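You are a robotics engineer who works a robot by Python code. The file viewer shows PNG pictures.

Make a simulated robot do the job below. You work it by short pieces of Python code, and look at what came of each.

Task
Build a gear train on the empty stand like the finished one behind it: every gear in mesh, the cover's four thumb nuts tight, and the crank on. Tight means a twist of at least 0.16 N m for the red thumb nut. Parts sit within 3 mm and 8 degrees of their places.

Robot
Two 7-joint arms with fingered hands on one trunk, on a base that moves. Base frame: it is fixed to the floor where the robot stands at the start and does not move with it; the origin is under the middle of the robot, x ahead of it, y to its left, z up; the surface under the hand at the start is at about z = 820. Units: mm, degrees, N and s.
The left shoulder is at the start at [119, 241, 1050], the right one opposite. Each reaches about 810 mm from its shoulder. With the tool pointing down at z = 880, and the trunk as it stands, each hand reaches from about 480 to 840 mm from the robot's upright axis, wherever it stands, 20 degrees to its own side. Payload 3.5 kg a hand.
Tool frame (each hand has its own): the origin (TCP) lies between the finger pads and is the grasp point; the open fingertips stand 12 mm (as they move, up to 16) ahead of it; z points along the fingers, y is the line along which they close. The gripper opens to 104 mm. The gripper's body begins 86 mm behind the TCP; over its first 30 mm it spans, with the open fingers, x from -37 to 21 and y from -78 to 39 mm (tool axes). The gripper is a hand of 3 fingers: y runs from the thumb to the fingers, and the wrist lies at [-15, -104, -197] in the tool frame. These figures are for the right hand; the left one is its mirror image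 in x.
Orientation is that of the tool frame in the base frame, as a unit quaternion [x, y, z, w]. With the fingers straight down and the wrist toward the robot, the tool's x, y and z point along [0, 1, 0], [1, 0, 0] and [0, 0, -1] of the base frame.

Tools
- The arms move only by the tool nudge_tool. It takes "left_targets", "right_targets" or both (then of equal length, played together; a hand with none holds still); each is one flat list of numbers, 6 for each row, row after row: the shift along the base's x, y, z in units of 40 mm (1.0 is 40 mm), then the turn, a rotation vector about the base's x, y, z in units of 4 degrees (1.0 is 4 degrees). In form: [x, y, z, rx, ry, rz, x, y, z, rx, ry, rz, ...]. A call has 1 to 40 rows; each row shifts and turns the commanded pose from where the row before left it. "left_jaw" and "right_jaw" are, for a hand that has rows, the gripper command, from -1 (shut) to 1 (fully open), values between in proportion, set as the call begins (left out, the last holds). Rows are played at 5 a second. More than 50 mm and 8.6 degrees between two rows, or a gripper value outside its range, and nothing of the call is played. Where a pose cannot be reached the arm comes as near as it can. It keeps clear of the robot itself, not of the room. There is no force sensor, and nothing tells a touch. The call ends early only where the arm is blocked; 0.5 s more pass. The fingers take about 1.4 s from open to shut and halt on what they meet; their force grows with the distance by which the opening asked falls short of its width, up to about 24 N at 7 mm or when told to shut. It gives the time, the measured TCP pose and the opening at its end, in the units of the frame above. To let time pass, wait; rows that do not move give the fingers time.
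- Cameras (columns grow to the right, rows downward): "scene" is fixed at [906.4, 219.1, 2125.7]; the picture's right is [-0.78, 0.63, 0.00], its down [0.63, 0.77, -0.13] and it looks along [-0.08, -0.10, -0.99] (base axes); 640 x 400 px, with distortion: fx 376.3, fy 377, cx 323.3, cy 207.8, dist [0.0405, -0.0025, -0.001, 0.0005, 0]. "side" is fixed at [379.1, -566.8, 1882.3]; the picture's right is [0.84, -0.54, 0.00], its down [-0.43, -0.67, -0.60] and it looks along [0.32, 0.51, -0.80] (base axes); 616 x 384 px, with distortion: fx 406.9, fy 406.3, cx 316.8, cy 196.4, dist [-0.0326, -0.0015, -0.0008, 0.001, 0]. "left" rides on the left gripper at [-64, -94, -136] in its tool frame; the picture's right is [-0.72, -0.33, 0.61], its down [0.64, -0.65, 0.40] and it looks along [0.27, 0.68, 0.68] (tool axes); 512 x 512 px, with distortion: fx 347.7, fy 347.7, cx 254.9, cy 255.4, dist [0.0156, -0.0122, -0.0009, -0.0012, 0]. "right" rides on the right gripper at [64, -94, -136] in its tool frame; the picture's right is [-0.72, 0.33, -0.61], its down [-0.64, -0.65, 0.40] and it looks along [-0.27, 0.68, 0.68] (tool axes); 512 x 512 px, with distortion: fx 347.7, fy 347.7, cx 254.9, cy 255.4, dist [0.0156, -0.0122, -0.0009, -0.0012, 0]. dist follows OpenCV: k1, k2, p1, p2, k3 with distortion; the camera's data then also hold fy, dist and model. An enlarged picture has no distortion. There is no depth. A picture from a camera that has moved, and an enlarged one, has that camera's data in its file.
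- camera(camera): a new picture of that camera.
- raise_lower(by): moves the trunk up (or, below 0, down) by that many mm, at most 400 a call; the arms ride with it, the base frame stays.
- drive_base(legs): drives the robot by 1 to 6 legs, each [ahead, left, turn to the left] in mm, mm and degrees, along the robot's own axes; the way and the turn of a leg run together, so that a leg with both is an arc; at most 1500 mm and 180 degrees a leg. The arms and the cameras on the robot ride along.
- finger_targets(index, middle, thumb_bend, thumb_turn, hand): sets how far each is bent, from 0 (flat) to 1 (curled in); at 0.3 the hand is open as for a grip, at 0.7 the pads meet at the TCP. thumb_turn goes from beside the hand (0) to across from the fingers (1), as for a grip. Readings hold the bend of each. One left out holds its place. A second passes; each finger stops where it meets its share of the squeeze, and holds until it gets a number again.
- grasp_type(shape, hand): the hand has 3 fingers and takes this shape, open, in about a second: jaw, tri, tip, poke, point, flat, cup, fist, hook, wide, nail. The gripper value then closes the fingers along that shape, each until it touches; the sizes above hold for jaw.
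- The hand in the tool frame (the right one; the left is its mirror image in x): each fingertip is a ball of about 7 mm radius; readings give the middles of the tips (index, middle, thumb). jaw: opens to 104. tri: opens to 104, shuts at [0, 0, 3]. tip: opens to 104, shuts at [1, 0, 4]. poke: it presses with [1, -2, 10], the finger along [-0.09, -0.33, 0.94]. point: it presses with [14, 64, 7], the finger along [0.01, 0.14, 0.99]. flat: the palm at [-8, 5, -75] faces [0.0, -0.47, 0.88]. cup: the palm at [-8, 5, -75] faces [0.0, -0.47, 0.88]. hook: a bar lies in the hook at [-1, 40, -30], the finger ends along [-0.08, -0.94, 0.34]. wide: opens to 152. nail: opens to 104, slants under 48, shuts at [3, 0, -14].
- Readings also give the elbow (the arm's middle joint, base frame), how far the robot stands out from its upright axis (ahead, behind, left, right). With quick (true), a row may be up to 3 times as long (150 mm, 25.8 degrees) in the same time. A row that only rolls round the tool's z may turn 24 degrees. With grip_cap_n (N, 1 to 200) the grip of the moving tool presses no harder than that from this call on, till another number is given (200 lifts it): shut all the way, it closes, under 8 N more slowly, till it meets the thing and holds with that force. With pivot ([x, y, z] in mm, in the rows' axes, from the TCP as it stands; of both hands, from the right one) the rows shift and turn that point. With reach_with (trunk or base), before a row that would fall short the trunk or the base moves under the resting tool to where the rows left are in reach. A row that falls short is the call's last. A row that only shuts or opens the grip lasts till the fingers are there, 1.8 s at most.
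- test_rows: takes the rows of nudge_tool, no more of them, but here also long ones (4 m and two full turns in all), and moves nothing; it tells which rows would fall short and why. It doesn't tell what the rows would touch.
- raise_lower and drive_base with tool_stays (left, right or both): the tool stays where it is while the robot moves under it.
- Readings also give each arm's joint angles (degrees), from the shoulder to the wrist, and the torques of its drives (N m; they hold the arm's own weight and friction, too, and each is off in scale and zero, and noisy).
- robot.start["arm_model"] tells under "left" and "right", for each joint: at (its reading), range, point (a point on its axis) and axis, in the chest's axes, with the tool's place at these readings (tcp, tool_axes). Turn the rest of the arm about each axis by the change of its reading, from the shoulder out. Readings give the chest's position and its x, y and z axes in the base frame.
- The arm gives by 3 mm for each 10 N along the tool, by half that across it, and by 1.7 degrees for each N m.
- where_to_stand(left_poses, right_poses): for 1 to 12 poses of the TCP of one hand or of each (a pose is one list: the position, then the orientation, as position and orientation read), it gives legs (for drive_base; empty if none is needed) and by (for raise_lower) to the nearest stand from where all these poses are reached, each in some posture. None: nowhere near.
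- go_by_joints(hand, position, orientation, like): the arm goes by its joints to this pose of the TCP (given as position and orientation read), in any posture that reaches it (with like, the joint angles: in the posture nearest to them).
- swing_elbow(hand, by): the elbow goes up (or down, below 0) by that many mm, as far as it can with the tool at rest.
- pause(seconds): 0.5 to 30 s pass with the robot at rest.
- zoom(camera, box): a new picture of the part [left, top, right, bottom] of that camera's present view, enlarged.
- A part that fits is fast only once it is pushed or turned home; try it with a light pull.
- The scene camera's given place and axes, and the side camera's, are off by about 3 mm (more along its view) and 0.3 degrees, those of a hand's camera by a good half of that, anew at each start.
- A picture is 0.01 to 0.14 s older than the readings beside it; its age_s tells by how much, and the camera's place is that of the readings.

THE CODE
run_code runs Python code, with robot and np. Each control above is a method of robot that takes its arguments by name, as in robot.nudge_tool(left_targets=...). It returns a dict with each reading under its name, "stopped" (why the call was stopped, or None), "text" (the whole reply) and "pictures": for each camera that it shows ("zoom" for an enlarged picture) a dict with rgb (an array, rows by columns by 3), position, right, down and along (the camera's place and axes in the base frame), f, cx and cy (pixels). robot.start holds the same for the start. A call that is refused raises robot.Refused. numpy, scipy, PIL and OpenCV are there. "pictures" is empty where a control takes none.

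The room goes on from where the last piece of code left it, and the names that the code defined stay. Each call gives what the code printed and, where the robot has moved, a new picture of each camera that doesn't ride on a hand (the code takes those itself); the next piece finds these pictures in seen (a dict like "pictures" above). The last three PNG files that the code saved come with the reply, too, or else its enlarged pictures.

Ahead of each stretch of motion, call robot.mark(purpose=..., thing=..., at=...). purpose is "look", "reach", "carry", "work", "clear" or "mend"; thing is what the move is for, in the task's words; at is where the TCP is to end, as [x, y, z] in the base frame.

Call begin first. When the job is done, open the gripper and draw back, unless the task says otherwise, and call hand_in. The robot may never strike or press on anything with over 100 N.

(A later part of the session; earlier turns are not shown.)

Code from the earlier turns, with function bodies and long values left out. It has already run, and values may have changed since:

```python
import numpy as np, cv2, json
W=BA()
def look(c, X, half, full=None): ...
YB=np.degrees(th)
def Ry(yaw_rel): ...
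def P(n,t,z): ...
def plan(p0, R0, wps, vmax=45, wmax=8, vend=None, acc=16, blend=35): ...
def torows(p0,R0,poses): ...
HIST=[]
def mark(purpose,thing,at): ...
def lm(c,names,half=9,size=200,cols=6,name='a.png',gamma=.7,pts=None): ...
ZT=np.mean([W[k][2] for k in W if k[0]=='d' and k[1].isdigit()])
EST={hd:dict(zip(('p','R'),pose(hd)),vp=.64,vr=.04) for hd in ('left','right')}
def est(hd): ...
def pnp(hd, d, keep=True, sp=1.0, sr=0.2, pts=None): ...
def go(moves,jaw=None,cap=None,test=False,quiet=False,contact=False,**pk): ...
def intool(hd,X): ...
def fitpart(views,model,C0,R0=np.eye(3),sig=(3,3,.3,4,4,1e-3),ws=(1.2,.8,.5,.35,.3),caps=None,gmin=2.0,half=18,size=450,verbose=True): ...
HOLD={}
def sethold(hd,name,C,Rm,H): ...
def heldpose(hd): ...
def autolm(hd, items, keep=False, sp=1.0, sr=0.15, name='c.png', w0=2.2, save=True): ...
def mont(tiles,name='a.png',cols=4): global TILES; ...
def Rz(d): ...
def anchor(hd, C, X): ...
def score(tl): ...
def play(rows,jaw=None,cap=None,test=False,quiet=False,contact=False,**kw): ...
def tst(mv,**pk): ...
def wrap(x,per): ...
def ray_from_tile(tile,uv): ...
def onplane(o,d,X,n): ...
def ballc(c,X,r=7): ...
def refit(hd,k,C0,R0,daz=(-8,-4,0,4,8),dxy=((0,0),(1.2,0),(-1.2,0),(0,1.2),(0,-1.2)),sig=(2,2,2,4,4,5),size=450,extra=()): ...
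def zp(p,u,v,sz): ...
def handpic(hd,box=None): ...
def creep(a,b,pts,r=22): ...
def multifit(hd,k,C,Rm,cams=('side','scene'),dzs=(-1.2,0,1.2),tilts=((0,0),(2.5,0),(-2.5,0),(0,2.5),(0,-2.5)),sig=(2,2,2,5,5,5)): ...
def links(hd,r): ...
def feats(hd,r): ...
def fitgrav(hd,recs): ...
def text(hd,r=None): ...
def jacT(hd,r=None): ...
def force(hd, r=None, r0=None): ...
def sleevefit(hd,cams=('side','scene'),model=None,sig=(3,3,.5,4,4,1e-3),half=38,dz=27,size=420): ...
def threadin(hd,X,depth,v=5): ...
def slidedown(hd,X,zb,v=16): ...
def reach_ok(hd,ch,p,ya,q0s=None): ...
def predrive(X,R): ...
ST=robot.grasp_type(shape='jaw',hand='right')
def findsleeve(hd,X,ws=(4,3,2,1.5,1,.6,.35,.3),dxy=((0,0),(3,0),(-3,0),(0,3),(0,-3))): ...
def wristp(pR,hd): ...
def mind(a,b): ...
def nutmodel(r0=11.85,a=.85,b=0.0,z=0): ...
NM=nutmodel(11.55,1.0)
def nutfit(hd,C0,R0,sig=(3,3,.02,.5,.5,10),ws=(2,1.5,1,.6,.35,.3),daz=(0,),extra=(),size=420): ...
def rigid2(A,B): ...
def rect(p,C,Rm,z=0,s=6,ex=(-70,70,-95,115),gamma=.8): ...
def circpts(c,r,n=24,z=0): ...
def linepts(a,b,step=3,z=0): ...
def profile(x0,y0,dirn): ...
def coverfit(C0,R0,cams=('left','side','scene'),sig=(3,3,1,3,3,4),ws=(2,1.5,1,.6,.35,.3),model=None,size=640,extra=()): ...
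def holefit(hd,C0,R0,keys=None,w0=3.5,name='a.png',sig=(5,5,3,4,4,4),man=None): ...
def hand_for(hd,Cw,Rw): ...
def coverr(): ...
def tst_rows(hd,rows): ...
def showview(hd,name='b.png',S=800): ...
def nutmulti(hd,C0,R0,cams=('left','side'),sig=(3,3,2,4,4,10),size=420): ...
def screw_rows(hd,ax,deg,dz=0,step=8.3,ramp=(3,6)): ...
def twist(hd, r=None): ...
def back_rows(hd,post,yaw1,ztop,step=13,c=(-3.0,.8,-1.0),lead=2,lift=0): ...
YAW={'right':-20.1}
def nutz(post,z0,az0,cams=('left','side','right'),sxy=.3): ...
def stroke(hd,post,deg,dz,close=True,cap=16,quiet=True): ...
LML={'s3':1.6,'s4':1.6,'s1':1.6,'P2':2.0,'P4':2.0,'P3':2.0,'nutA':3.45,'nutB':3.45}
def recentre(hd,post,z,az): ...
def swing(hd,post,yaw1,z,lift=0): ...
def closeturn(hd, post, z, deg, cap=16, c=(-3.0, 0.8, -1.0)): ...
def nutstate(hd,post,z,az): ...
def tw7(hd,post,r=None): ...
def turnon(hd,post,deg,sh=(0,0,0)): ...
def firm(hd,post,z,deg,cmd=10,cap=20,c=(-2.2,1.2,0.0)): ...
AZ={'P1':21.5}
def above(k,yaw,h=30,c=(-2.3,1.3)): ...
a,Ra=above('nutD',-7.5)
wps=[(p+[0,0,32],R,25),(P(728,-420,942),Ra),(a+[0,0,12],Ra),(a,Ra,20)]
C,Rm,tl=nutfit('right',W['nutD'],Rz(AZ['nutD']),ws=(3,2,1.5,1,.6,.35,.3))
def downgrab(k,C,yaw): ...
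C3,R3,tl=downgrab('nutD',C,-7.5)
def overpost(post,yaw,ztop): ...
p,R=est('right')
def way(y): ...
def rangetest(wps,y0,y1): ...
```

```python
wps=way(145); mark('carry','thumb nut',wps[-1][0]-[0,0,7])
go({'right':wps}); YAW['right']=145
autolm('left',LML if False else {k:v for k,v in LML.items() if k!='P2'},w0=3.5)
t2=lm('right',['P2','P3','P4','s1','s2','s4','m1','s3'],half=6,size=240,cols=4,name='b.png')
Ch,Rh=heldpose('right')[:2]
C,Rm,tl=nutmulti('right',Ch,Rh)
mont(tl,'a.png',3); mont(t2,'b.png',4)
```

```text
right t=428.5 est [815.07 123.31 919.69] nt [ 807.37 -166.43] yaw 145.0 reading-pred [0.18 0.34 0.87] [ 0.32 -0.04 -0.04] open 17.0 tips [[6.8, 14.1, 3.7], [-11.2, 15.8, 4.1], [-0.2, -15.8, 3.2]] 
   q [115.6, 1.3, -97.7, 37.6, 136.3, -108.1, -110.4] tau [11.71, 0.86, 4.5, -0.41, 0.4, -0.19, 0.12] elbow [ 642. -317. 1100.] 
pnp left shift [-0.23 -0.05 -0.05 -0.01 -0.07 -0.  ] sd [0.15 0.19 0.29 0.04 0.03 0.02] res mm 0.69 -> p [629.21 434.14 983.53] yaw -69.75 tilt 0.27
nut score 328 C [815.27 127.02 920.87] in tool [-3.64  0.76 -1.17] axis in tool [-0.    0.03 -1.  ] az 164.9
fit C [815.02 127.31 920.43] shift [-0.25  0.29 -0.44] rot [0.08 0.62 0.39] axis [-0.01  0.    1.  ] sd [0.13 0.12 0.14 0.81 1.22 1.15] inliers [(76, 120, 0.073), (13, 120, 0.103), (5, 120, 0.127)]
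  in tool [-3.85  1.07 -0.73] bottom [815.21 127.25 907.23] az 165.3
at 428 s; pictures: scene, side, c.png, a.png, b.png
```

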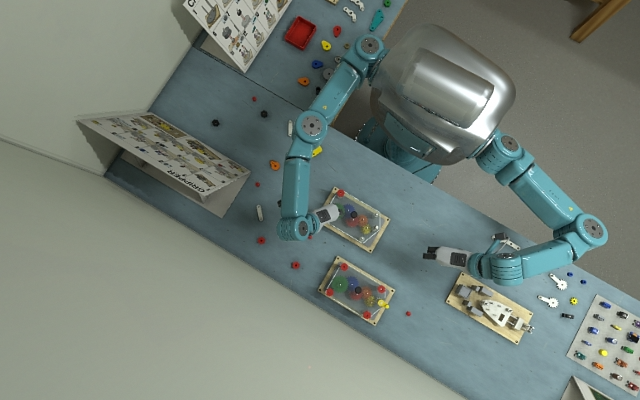

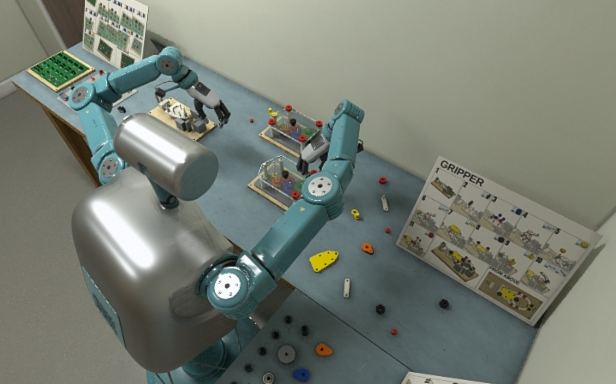

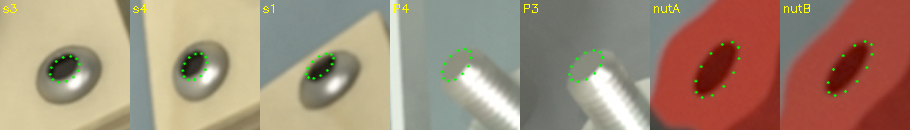

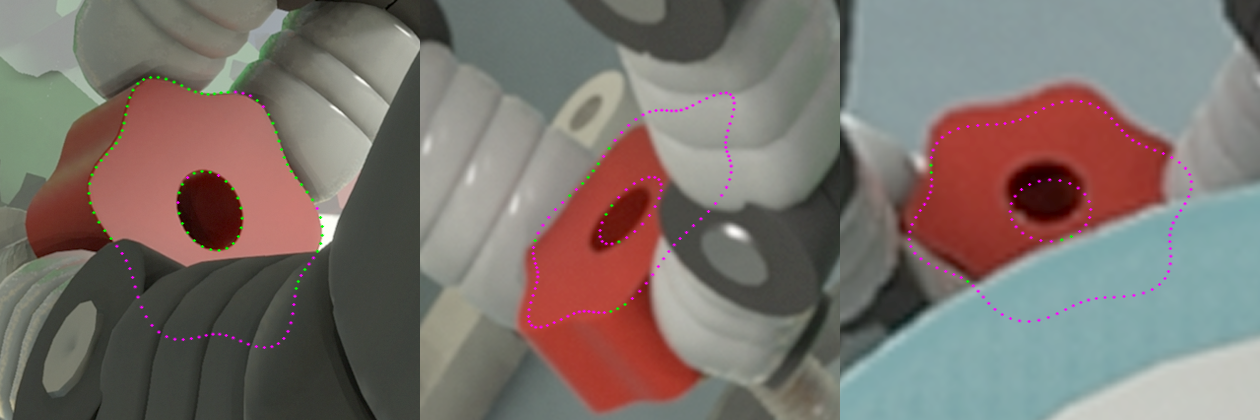

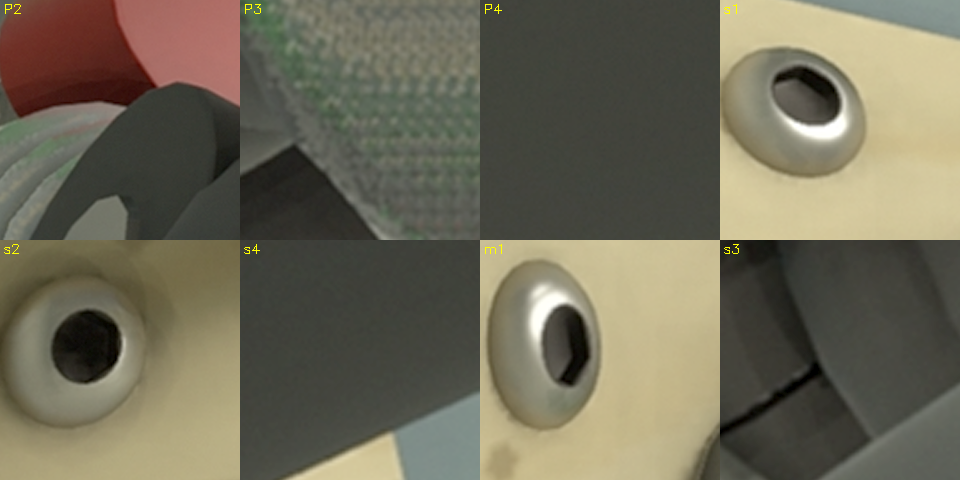

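```python
W['N1']=np.array([*W['P1'][:2],909.5])
pnp('right',{'s1':(806,96),'s2':(87,346),'m1':(566,345)},keep=False,sp=3,sr=.3)
Ch,Rh=heldpose('right')[:2]
C,Rm,tl=nutmulti('right',Ch,Rh)
print('bottom - post',C-Rm[:,2]*13.2-W['P2'])
mont(tl,'a.png',3)
```

```text
pnp right shift [ 0.09  1.55  0.11  0.19 -0.08 -0.06] sd [0.28 0.21 0.23 0.14 0.18 0.05] res mm 0.02 -> p [815.17 124.86 919.8 ] yaw 144.92 tilt 0.32
nut score 316 C [815.35 128.56 920.99] in tool [-3.63  0.77 -1.17] axis in tool [-0.    0.03 -1.  ] az 164.9
fit C [815.38 128.65 920.95] shift [ 0.03  0.09 -0.04] rot [ 0.86  0.05 -0.74] axis [-0.03 -0.01  1.  ] sd [0.09 0.08 0.08 0.56 0.74 0.88] inliers [(71, 120, 0.085), (40, 120, 0.085), (44, 120, 0.103)]
  in tool [-3.73  0.77 -1.13] bottom [815.71 128.8  907.75] az 164.2
bottom - post [0.79 1.73 5.07]
at 428 s; pictures: a.png
```

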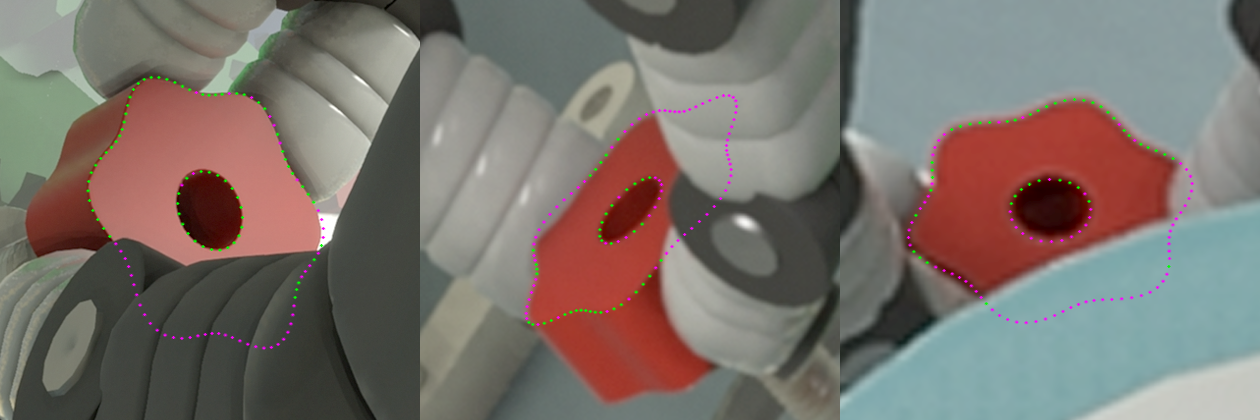

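```python
sethold('right','nut',C,Rm,13.2)
def nudge(hd,d,n=2,contact=False,jaw=None,cap=None):
    play({hd:[np.r_[np.array(d,float)/40/n,0,0,0]]*n},jaw,cap,quiet=True,contact=contact)
def nutabs(post,z=None,name='a.png'):
    # the held nut's place from the left and side cameras; the right hand's estimate is moved to agree
    Ch,Rh=heldpose('right')[:2]
    Ca,Ra,t0=nutfit('right',Ch,Rh,sig=(3,3,.02,4,4,15),daz=(-8,0,8))
    vs=[look(c,Ca-[0,0,4],20) for c in ('left','side')]; res=[]
    for d in [(0,0,0),(1.2,0,0),(-1.2,0,0),(0,1.2,0),(0,-1.2,0),(0,0,1.2),(0,0,-1.2)]:
        C,Rm,tl=fitpart(vs,NM,Ca+d,Ra,sig=(3,3,3,.3,.3,1),ws=(1.2,.8,.5,.35,.3),half=18,size=420,gmin=1.2,verbose=False); res.append((sum(score([t]) for t in tl),C,Rm,tl))
    s,C,Rm,tl=max(res,key=lambda a:a[0]); print('abs top',C,'vs hand',C-Ca,'scores',[score([t]) for t in tl],'bottom - post',C-Ra[:,2]*13.2-W[post])
    mont(t0+tl,name,3); return Ca,Ra,C
B=C-Rm[:,2]*13.2
nudge('right',W['P2']+[0,0,1.5]-B)
Ca,Ra,Cw=nutabs('P2')
```

```text
in tool: top [-3.73  0.77 -1.13] bottom [-3.88  0.48 12.07]
nut score 329 C [814.57 126.87 917.37] in tool [-3.67  0.8  -1.13] axis in tool [ 0.    0.03 -1.  ] az 164.9
abs top [814.99 127.3  917.05] vs hand [ 0.42  0.43 -0.32] scores [223, 157] bottom - post [0.41 0.22 1.17]
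at 429 s; pictures: scene, side, a.png
```

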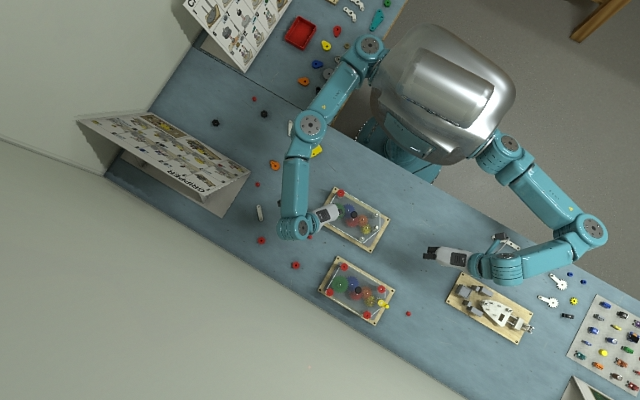

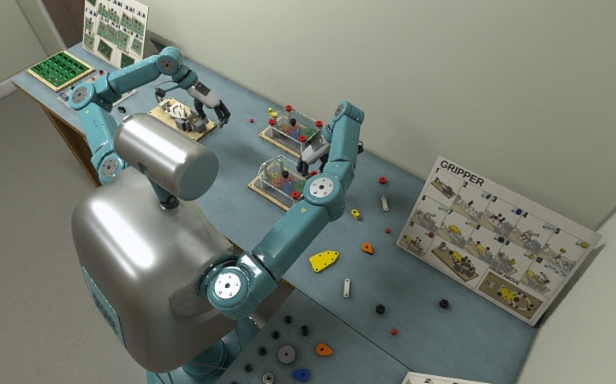

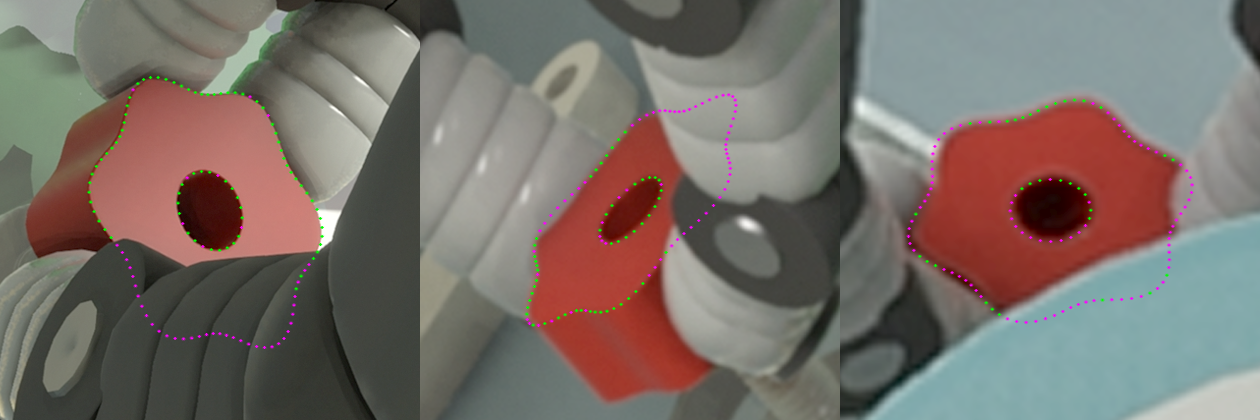

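```python
anchor('right',Ca,Cw); r0=ST
nudge('right',[-.35,-.2,912.4-Cw[2]],n=3,contact=True)
print('force',force('right',ST,r0))
Ca,Ra,Cw=nutabs('P2')
```

```text
anchor right [ 0.42  0.43 -0.32]
force [-1.08 -0.53 -2.11]
nut score 317 C [814.72 127.51 912.4 ] in tool [-4.08  0.82 -1.13] axis in tool [-0.02  0.01 -1.  ] az 164.9
abs top [814.9  126.99 913.68] vs hand [ 0.18 -0.53  1.28] scores [205, 188] bottom - post [ 0.1  -0.26 -2.2 ]
at 430 s; pictures: scene, side, a.png
```

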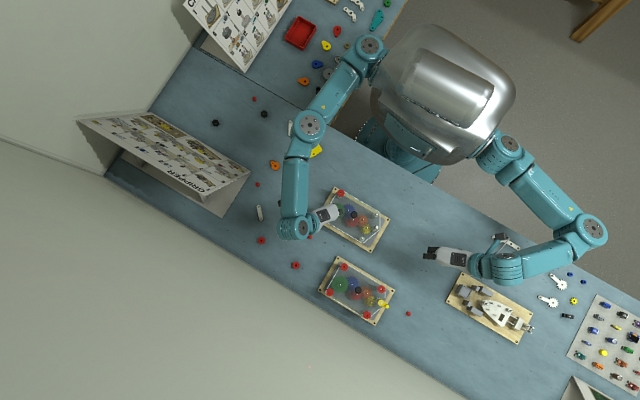

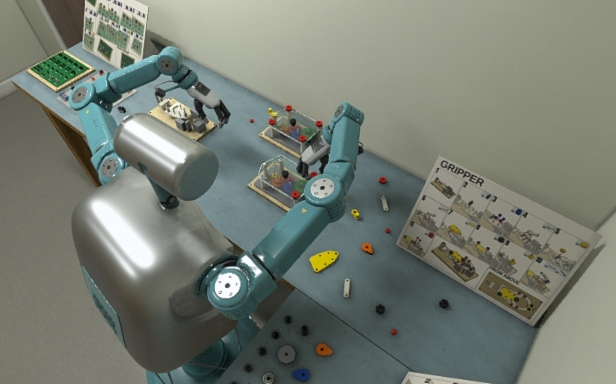

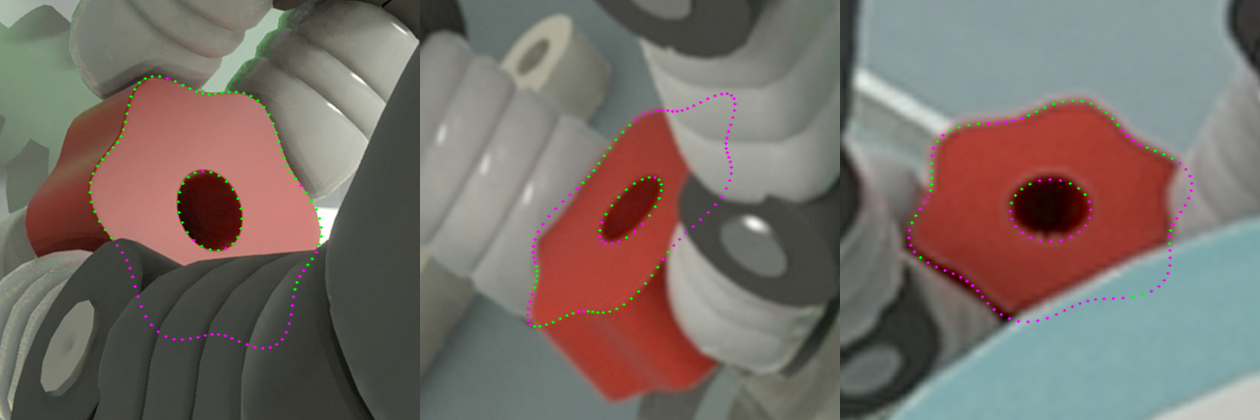

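```python
p,R=est('right'); d=np.array([*W['P2'][:2],0])-(p+R@np.array([-3.75,.75,-1.1])); d[2]=0; EST['right']['p']=p+d; print(d)
mark('work','thumb nut',p)
stroke('right','P2',240,-1.0,close=False)
az=164.9-240; TURN={'P2':240}
az,tl=nutstate('right','P2',913,az)
autolm('left',{k:v for k,v in LML.items() if k!='P2'},w0=3.5)
C,Rm,t2=nutz('P2',912.9,az,cams=('left','side'),sxy=.3)
mont(tl+t2,'a.png',3)
```

```text
[ 0.22 -0.1   0.  ]
yaw -95 open 16.0 ext [ 0.45 -0.08 -0.18  0.78  0.51 -1.39 -0.12] F,Mz [-4.46 -4.2   2.63  0.  ]
nut score 261 C [814.01 127.71 913.  ] in tool [-4.48 -0.11 -2.72] axis in tool [ 0.01  0.03 -1.  ] az -75.2
   nut az -75.2, relative to hand -0.5
pnp left shift [ 0.23  0.35 -0.4  -0.02 -0.01  0.04] sd [0.15 0.19 0.29 0.04 0.03 0.02] res mm 0.59 -> p [629.44 434.49 983.14] yaw -69.71 tilt 0.28
P2 nut top z 912.94 xy off [-0.01 -0.05] az 46.6 tilt [-0.01 -0.  ] 262
at 437 s; pictures: scene, side, c.png, a.png
```

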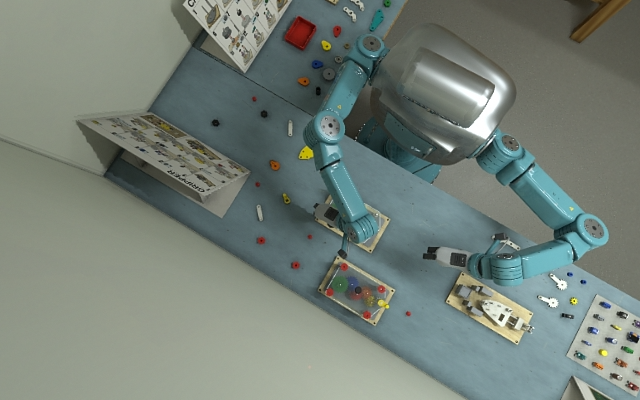

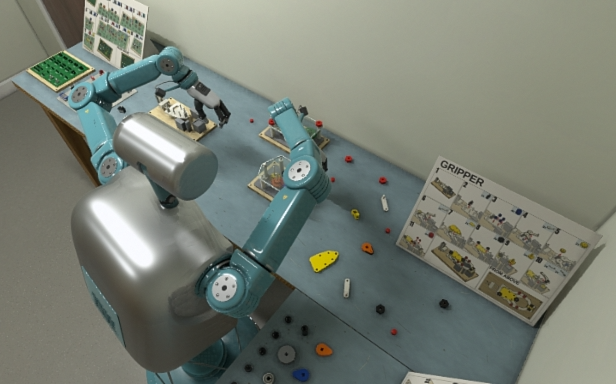

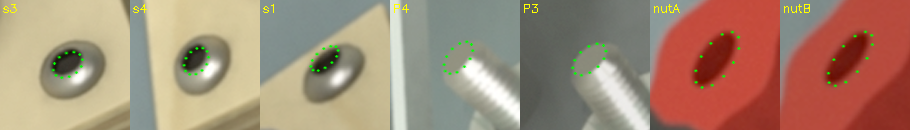

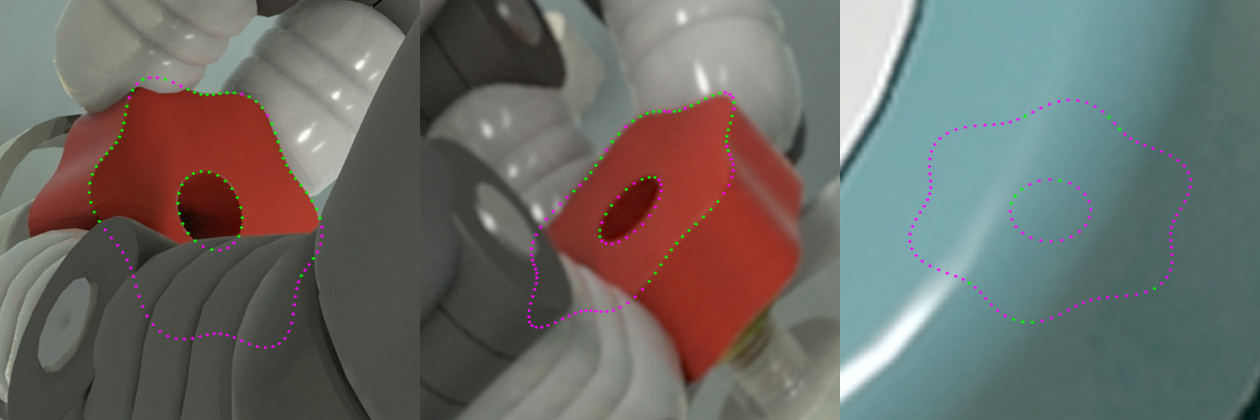

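```python
print(est('right')[0],ST['right_position'])
def cycle(post,y1,deg,lift=0,cmd=11,cap=14,show=True):
    global az
    z=913.6-TURN[post]/360
    y=y1-((y1-(az-YB))%60) if (y1-(az-YB))%60<25 else y1     # line the pinch up with the lobes if that costs little
    if (az-YB-y1)%60<3: y=y1+(az-YB-y1)%60
    mark('reach','thumb nut',[*W[post][:2],z-.5])
    play({'right':back_rows('right',post,y,z,lift=lift,c=(-2.4,1.0,-.5))},{'right':36},quick=True,quiet=True); YAW['right']=y
    a0=az; az,t1=recentre('right',post,z,az)
    mark('work','thumb nut',[*W[post][:2],z-1])
    d=deg-(y1-y); p,R=est('right'); a=np.array([*W[post][:2],z])-R@np.array([-2.4,1.0,-.5]); pre=torows(p,R,[(a,R)]*3)
    EST['right']['p']=a; rows=screw_rows('right',W[post],-d,-d/360); EST['right']['p']=p
    play({'right':list(pre)+list(rows)},{'right':cmd},cap,contact=True,quiet=True); YAW['right']-=d
    print('yaw',round(YAW['right'],1),'open',ST['right_grip_width'],'F,Mz',twist('right'),ST['right_fingertips'],'z',ST['right_position'][2],est('right')[0][2].round(1))
    a1=az; az,t2=nutstate('right',post,z-d/360,az-d); lag=wrap(az-(a1-d),60); TURN[post]+=d-lag; az=a1-d+lag
    print('lag %.1f total %.0f'%(lag,TURN[post]))
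    return t1+t2
EST['right']['p'][2]=ST['right_position'][2]-1.2
tl=cycle('P2',145,240)
mont(tl,'a.png',2)
```

```text
[818.34 128.77 910.25] [820.4, 129.4, 913.1]
nut score 480 C [815.49 127.23 912.93] in tool [-3.47  0.08 -0.76] axis in tool [-0.01  0.01 -1.  ] az -74.9
anchor right [-0.57 -0.16  0.  ]
yaw -95.0 open 17.1 F,Mz [-1.65 -0.64  3.46  0.05] [[5.7, 14.5, 3.9], [-12.0, 16.1, 4.1], [0.2, -15.9, 2.3]] z 912.4 911.8
nut score 323 C [814.82 127.02 912.27] in tool [-2.52  1.02 -0.5 ] axis in tool [-0.    0.01 -1.  ] az 50.4
   nut az 50.4, relative to hand 5.2
lag 4.8 total 475
at 450 s; pictures: scene, side, a.png
```

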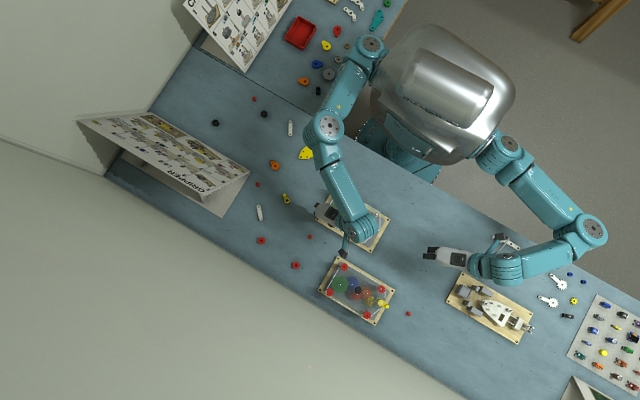

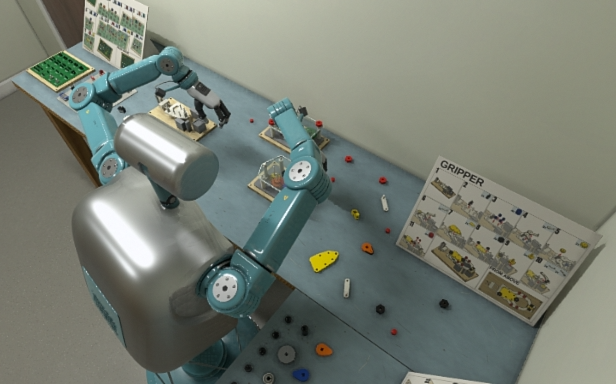

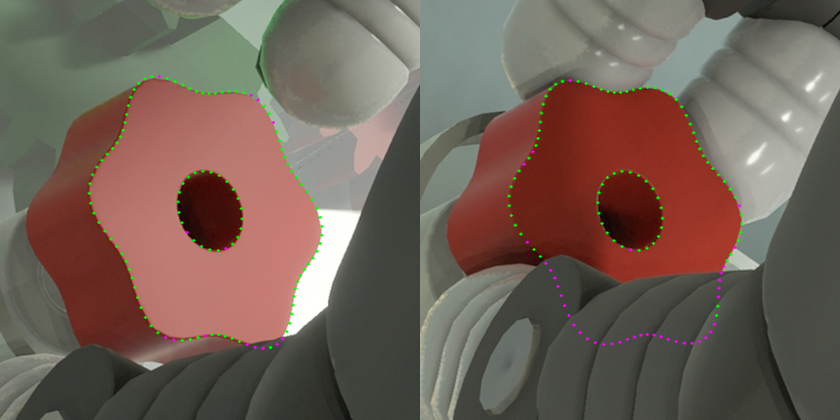

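```python
tl=cycle('P2',145,240)
if ST['right_grip_width']>14: tl+=cycle('P2',145,240)
autolm('left',{k:v for k,v in LML.items() if k!='P2'},w0=3.5,save=False)
C,Rm,t2=nutz('P2',913.6-TURN['P2']/360,az,cams=('left',),sxy=.1)
mont(tl+t2,'a.png',3)
```

```text
nut score 476 C [813.93 125.77 912.28] in tool [-1.82  1.93 -0.3 ] axis in tool [-0.01  0.02 -1.  ] az 49.1
anchor right [1.   1.29 0.  ]
yaw -95 open 19.0 F,Mz [-5.04 -3.37  2.   -0.05] [[7.1, 14.0, 2.6], [-11.0, 16.3, 4.3], [1.0, -14.1, 2.2]] z 912.6 911.1
nut score 292 C [814.09 126.84 911.61] in tool [-3.27  1.   -0.5 ] axis in tool [ 0.01  0.02 -1.  ] az 174.9
   nut az 174.9, relative to hand 9.7
lag 5.8 total 709
!! off [-1.68  1.01  3.67]
nut score 485 C [813.54 126.16 911.63] in tool [-1.31  0.78  1.76] axis in tool [-0.01  0.01 -1.  ] az 175.0
anchor right [1.39 0.91 0.  ]
yaw -95 open 17.6 F,Mz [-4.77 -2.02  3.71  0.03] [[6.1, 12.2, 3.1], [-11.4, 15.6, 3.9], [0.3, -17.0, 1.4]] z 910.6 910.5
nut score 313 C [814.32 126.71 910.96] in tool [-3.08  1.19 -0.5 ] axis in tool [ 0.02  0.   -1.  ] az -60.1
   nut az -60.1, relative to hand 14.6
lag 4.9 total 944
pnp left shift [ 0.05 -0.22  0.5   0.03  0.09 -0.02] sd [0.14 0.18 0.27 0.04 0.03 0.02] res mm 0.45 -> p [629.49 434.27 983.63] yaw -69.72 tilt 0.19
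P2 nut top z 910.72 xy off [0.24 0.  ] az 59.1 tilt [-0.  0.] 208
at 476 s; pictures: scene, side, a.png
```

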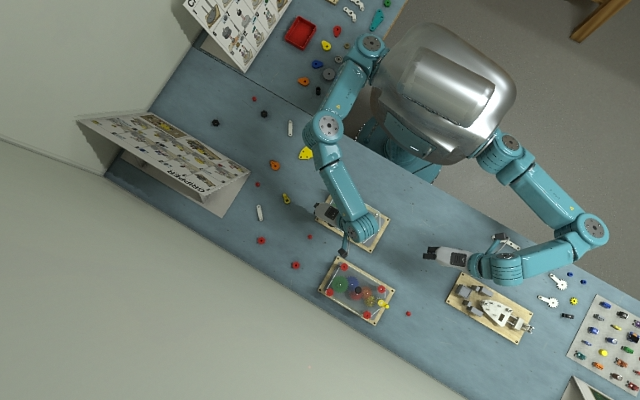

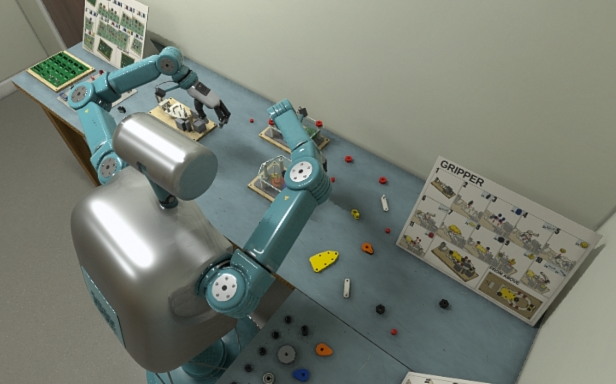

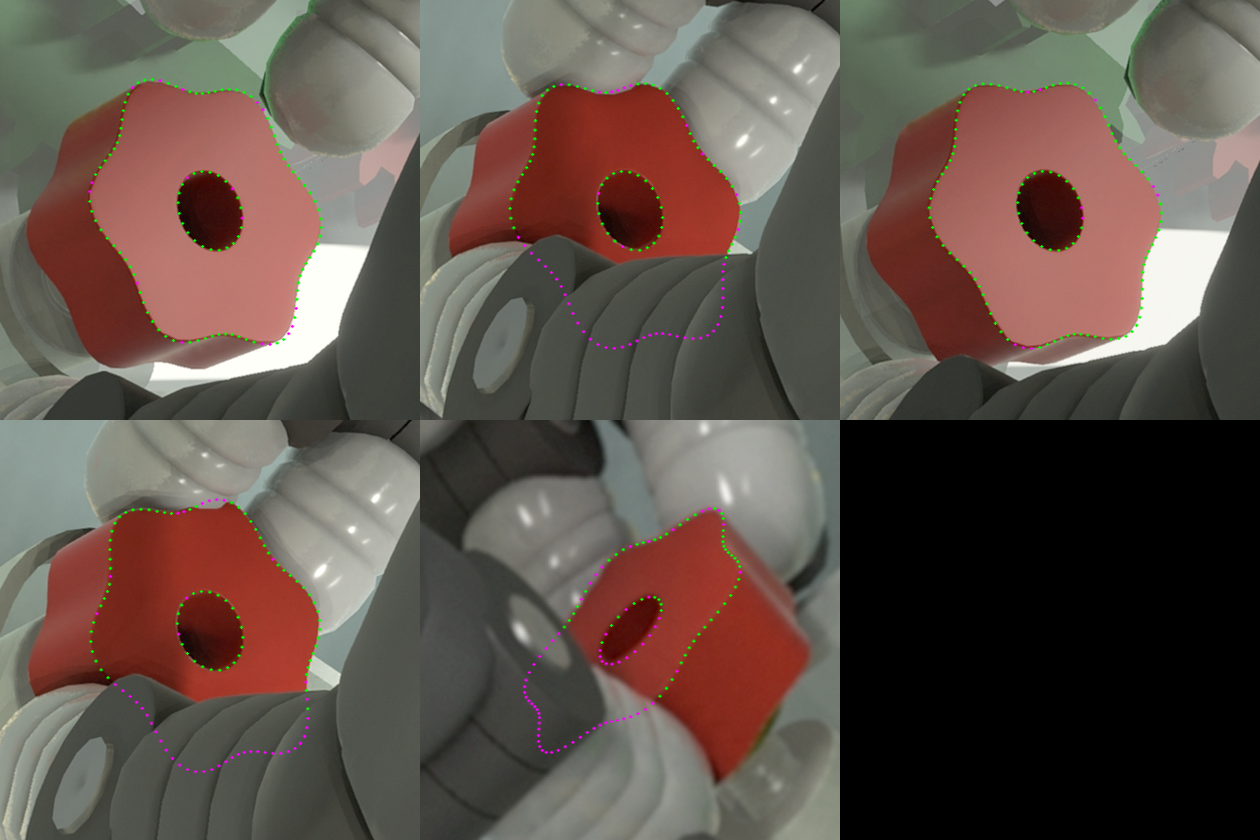

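```python
EST['right']['p'][2]=np.mean([h['right_position'][2] for h in HIST[-1:]])-1.0
def swingto(post,y1,lift=0,align=True,c=(-2.4,1.0,-.2)):
    global az
    z=913.5-TURN[post]/360; y=y1
    if align:
        if (y1-(az-YB))%60<25: y=y1-((y1-(az-YB))%60)
        if (az-YB-y1)%60<3: y=y1+(az-YB-y1)%60
    mark('reach','thumb nut',[*W[post][:2],z-.5])
    p0=est('right')[0]
    play({'right':back_rows('right',post,y,z,lift=lift,c=c)},{'right':36},quick=True,quiet=True,contact=True); YAW['right']=y
    print('z est %.1f reading %.1f'%(est('right')[0][2],ST['right_position'][2]))
    EST['right']['p'][2]+=.4*(ST['right_position'][2]-1.2-EST['right']['p'][2])
    az,t1=recentre('right',post,z,az); return t1
def turnit(post,d,cmd=11,cap=14,c=(-2.4,1.0,-.2),close=True,lo=-15):
    global az
    z=913.5-TURN[post]/360; mark('work','thumb nut',[*W[post][:2],z-1])
    p,R=est('right'); a=np.array([*W[post][:2],z])-R@np.array(c) if close else p; pre=torows(p,R,[(a,R)]*3) if close else []
    EST['right']['p']=a; rows=screw_rows('right',W[post],-d,-d/360,ramp=(3,6) if d>60 else (3,5)); EST['right']['p']=p
    play({'right':list(pre)+list(rows)},{'right':cmd} if close else None,cap,contact=True,quiet=True); YAW['right']-=d
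    print('yaw',round(YAW['right'],1),'open',ST['right_grip_width'],'F,Mz',twist('right'),ST['right_fingertips'],'z',ST['right_position'][2],est('right')[0][2].round(1))
    a1=az; az,t2=nutstate('right',post,z-d/360,az-d); lo=min(-3,d-55) if d<55 else lo; lag=(az-(a1-d)-lo)%60+lo
    if d<55: lag=(az-(a1-d)-(d-56))%60+(d-56)
    TURN[post]+=d-lag; az=a1-d+lag
    print('turned %.1f of %.0f, total %.0f'%(d-lag,d,TURN[post]))
    return t2
tl=swingto('P2',145)
t2=lm('right',['s1','s2','m1'],half=6,size=240,cols=4,name='b.png')
```

```text
z est 910.7 reading 912.3
nut score 475 C [814.85 127.16 910.88] in tool [-2.47  1.09 -0.03] axis in tool [-0.  0. -1.] az -60.0
anchor right [ 0.07 -0.09  0.  ]
at 482 s; pictures: scene, side, b.png
```

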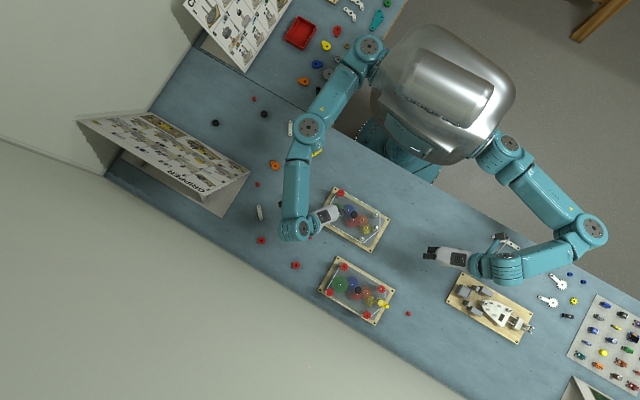

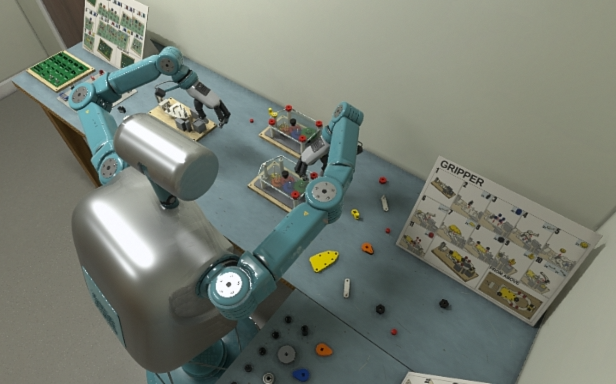

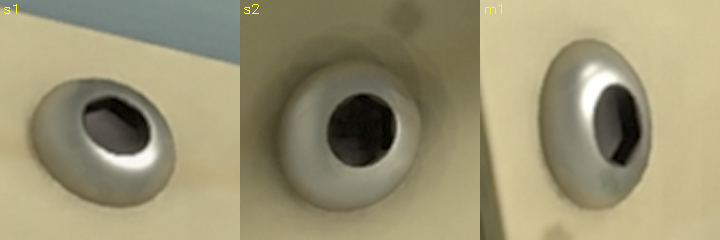

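```python
tl=turnit('P2',240)
autolm('left',{k:v for k,v in LML.items() if k!='P2'},w0=3.5,save=False)
C,Rm,t2=nutz('P2',913.5-TURN['P2']/360,az,cams=('left',),sxy=.1)
mont(tl+t2,'a.png',3)
```

```text
yaw -95 open 17.9 F,Mz [-6.36 -3.69  2.29  0.03] [[6.5, 13.6, 3.2], [-10.3, 15.3, 2.5], [0.6, -16.4, 3.9]] z 911.9 910.0
nut score 262 C [814.03 127.55 910.21] in tool [-3.13  0.3  -0.2 ] axis in tool [ 0.01  0.   -1.  ] az 67.1
   nut az 67.1, relative to hand 21.9
turned 232.9 of 240, total 1177
pnp left shift [ 0.33  0.1  -0.54 -0.04 -0.07 -0.03] sd [0.15 0.2  0.3  0.04 0.03 0.02] res mm 0.64 -> p [629.82 434.37 983.1 ] yaw -69.75 tilt 0.26
P2 nut top z 910.38 xy off [-0.03 -0.02] az 6.6 tilt [-0.01  0.  ] 207
at 490 s; pictures: scene, side, a.png
```

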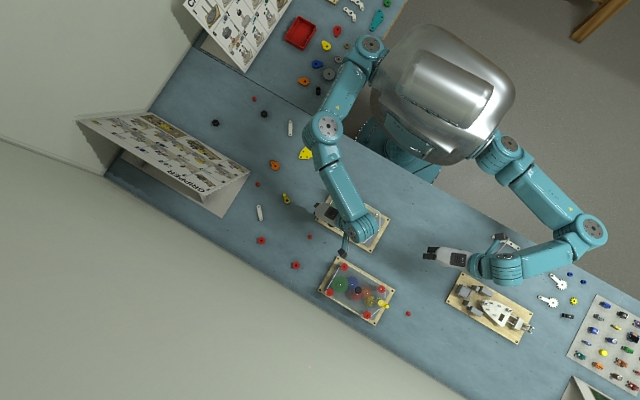

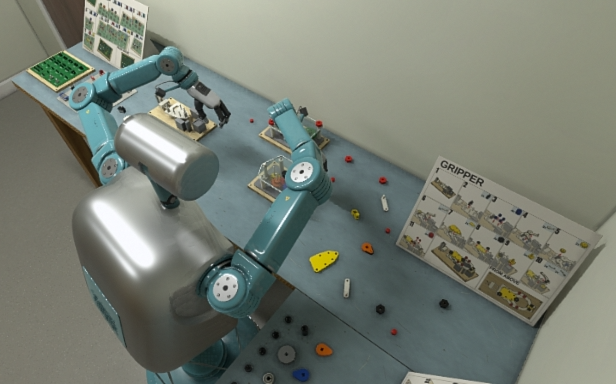

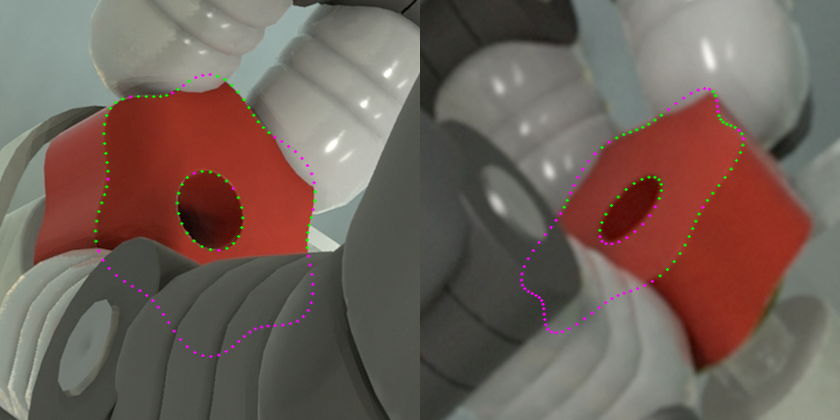

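```python
tl=swingto('P2',145,align=False)
tl+=turnit('P2',130,cmd=10,cap=16)
mont(tl,'a.png',3)
```

```text
z est 910.0 reading 913.2
nut score 478 C [815.1  126.53 910.23] in tool [-1.92  0.7   0.59] axis in tool [-0.01  0.01 -1.  ] az 65.9
anchor right [-0.17  0.54  0.  ]
yaw 15 open 17.1 F,Mz [ 1.63 -3.47  0.89 -0.02] [[6.0, 15.5, 4.5], [-11.0, 14.6, 3.5], [1.1, -16.4, 2.7]] z 911.2 909.7
nut score 309 C [814.92 127.74 909.87] in tool [-1.85  1.39 -0.2 ] axis in tool [ 0.01  0.   -1.  ] az -61.0
   nut az -61.0, relative to hand 23.7
turned 126.9 of 130, total 1304
at 501 s; pictures: scene, side, a.png
```

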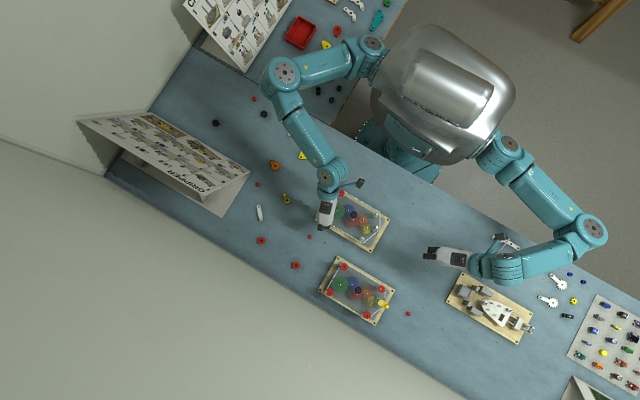

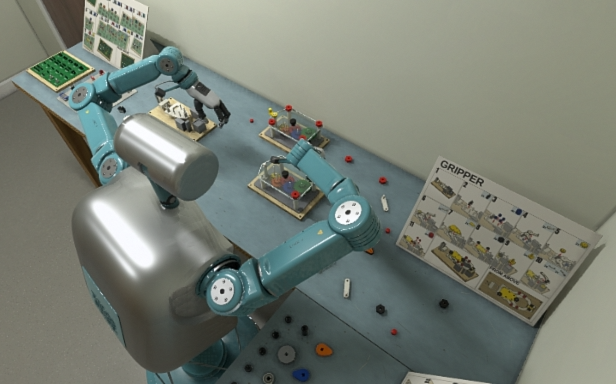

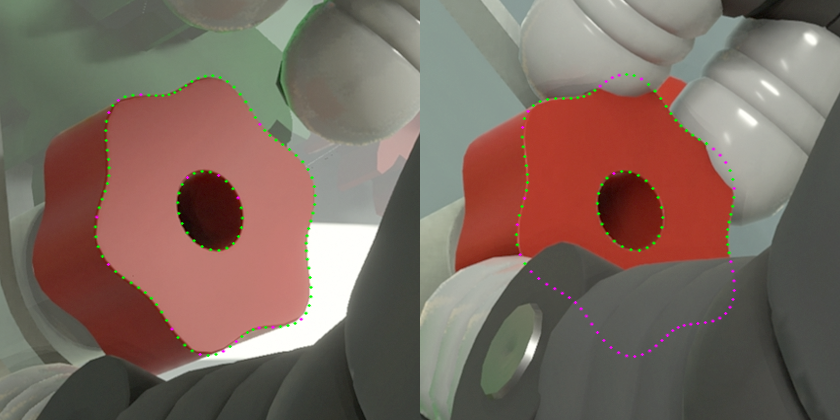

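```python
t0=TURN['P2']; tl=turnit('P2',54,close=False,cap=16)
if TURN['P2']-t0>45: tl+=turnit('P2',54,close=False,cap=16)
mont(tl,'a.png',3)
```

```text
yaw -39 open 17.1 F,Mz [-0.48 -2.34  1.45 -0.01] [[6.0, 13.8, 3.3], [-10.5, 14.8, 4.9], [0.6, -15.7, 3.2]] z 911.2 909.5
nut score 272 C [815.18 127.09 909.73] in tool [-2.3   1.24 -0.21] axis in tool [-0.    0.01 -1.  ] az -113.4
   nut az -113.4, relative to hand 25.3
turned 52.4 of 54, total 1356
yaw -93 open 17.1 F,Mz [-2.48 -4.08  2.14 -0.04] [[5.3, 15.2, 3.4], [-10.5, 14.8, 4.9], [1.4, -16.5, 2.7]] z 911.0 909.4
nut score 272 C [815.76 127.46 909.58] in tool [-1.49  0.87 -0.21] axis in tool [ 0.  0. -1.] az -166.8
   nut az -166.8, relative to hand 26.0
turned 53.4 of 54, total 1410
at 506 s; pictures: scene, side, a.png
```

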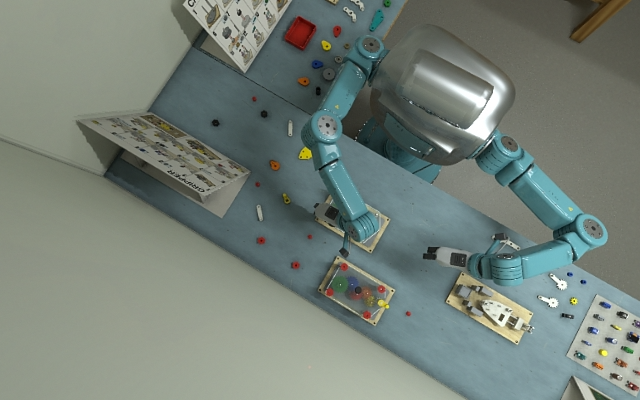

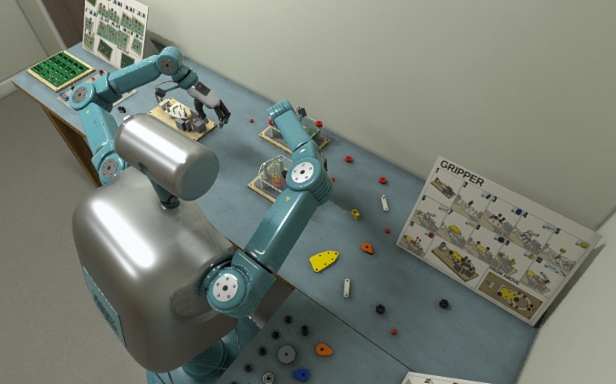

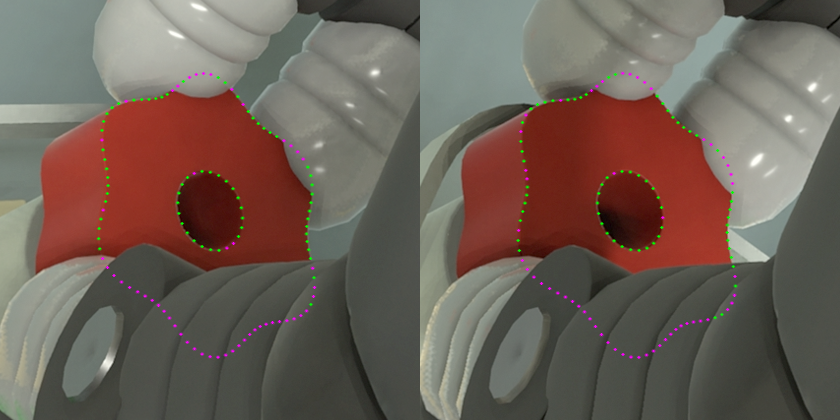

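```python
tl=swingto('P2',115,align=False,c=(-1.5,1.0,0))
tl+=turnit('P2',50,cmd=9,cap=20,c=(-1.5,1.0,0))
mont(tl,'a.png',3)
```

```text
z est 909.6 reading 912.0
nut score 427 C [815.06 127.8  909.58] in tool [-2.11  1.42  0.49] axis in tool [-0.01  0.01 -1.  ] az -168.0
anchor right [-0.13 -0.73  0.  ]
yaw 65 open 16.4 F,Mz [ 0.25 -0.92  2.21  0.02] [[6.2, 14.7, 4.0], [-10.9, 14.6, 4.4], [0.1, -14.7, 3.0]] z 911.6 909.4
nut score 288 C [815.08 127.78 909.45] in tool [-1.59  1.72  0.  ] axis in tool [ 0.    0.01 -1.  ] az 141.1
   nut az 141.1, relative to hand -4.1
turned 50.9 of 50, total 1461
at 514 s; pictures: scene, side, a.png
```

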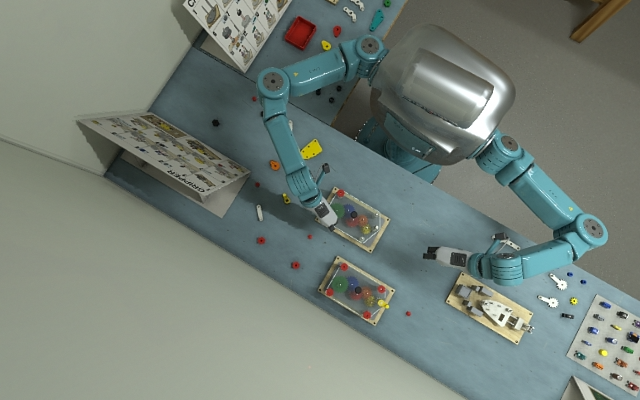

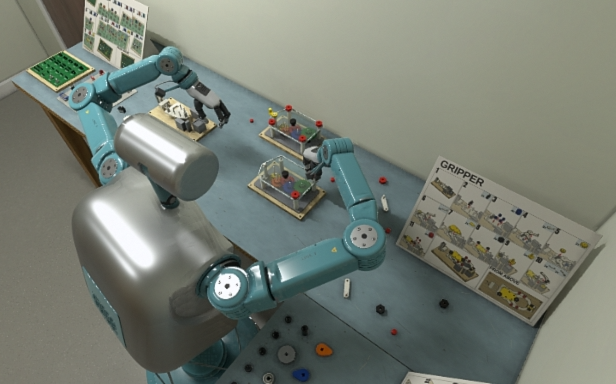

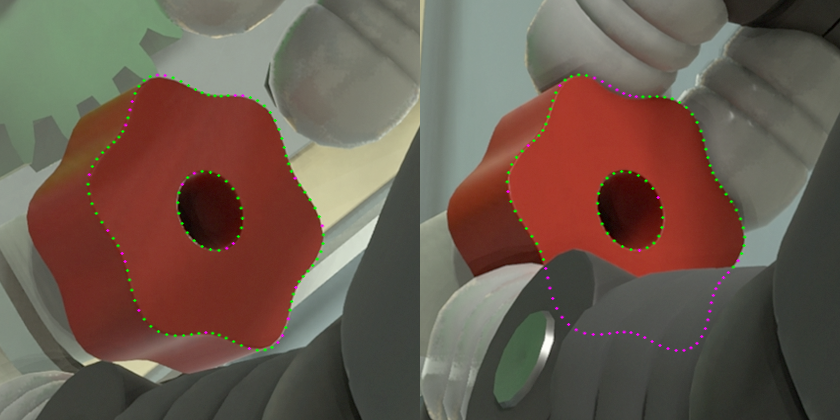

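```python
tl=turnit('P2',45,close=False,cap=20)
mont(tl,'a.png',3)
```

```text
yaw 20 open 15.8 F,Mz [ 2.11 -3.18  1.55 -0.21] [[6.2, 14.7, 4.0], [-11.3, 16.0, 3.1], [-1.9, -15.3, 3.4]] z 909.8 909.3
nut score 324 C [816.06 127.11 909.32] in tool [-2.2   1.89  0.  ] axis in tool [ 0.01  0.01 -1.  ] az 102.0
   nut az 102.0, relative to hand 1.7
turned 39.1 of 45, total 1500
at 516 s; pictures: scene, side, a.png
```

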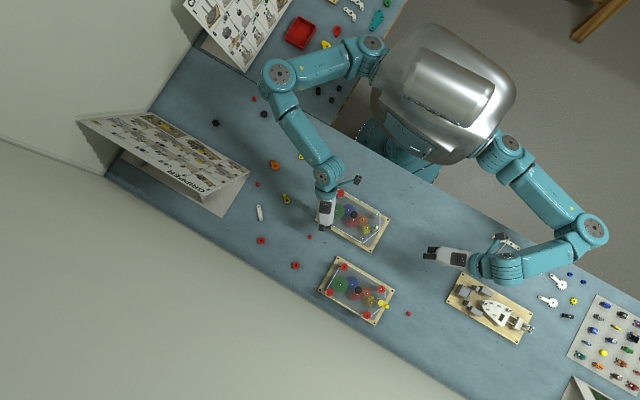

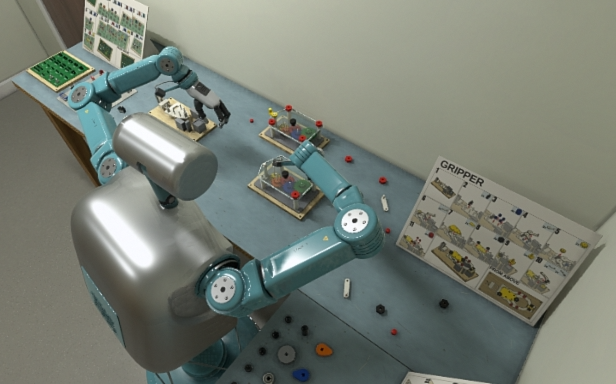

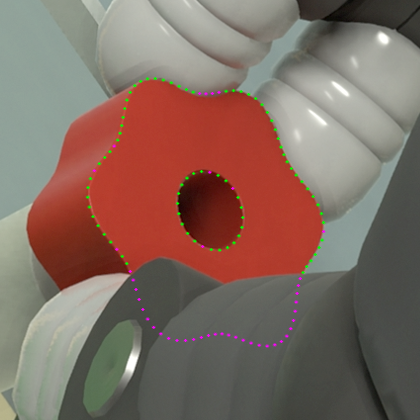

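```python
tl=turnit('P2',25,close=False,cap=20)
mont(tl,'a.png',3)
```

```text
yaw -5 open 16.1 F,Mz [ 1.17 -9.12  3.98 -0.32] [[5.7, 13.6, 3.7], [-11.3, 16.0, 3.1], [2.6, -14.7, 3.2]] z 910.3 909.3
nut score 256 C [815.71 125.65 909.26] in tool [-3.08  1.38 -0.01] axis in tool [ 0.    0.01 -1.  ] az 84.0
   nut az 84.0, relative to hand 8.7
turned 18.0 of 25, total 1518
at 518 s; pictures: scene, side, a.png
```

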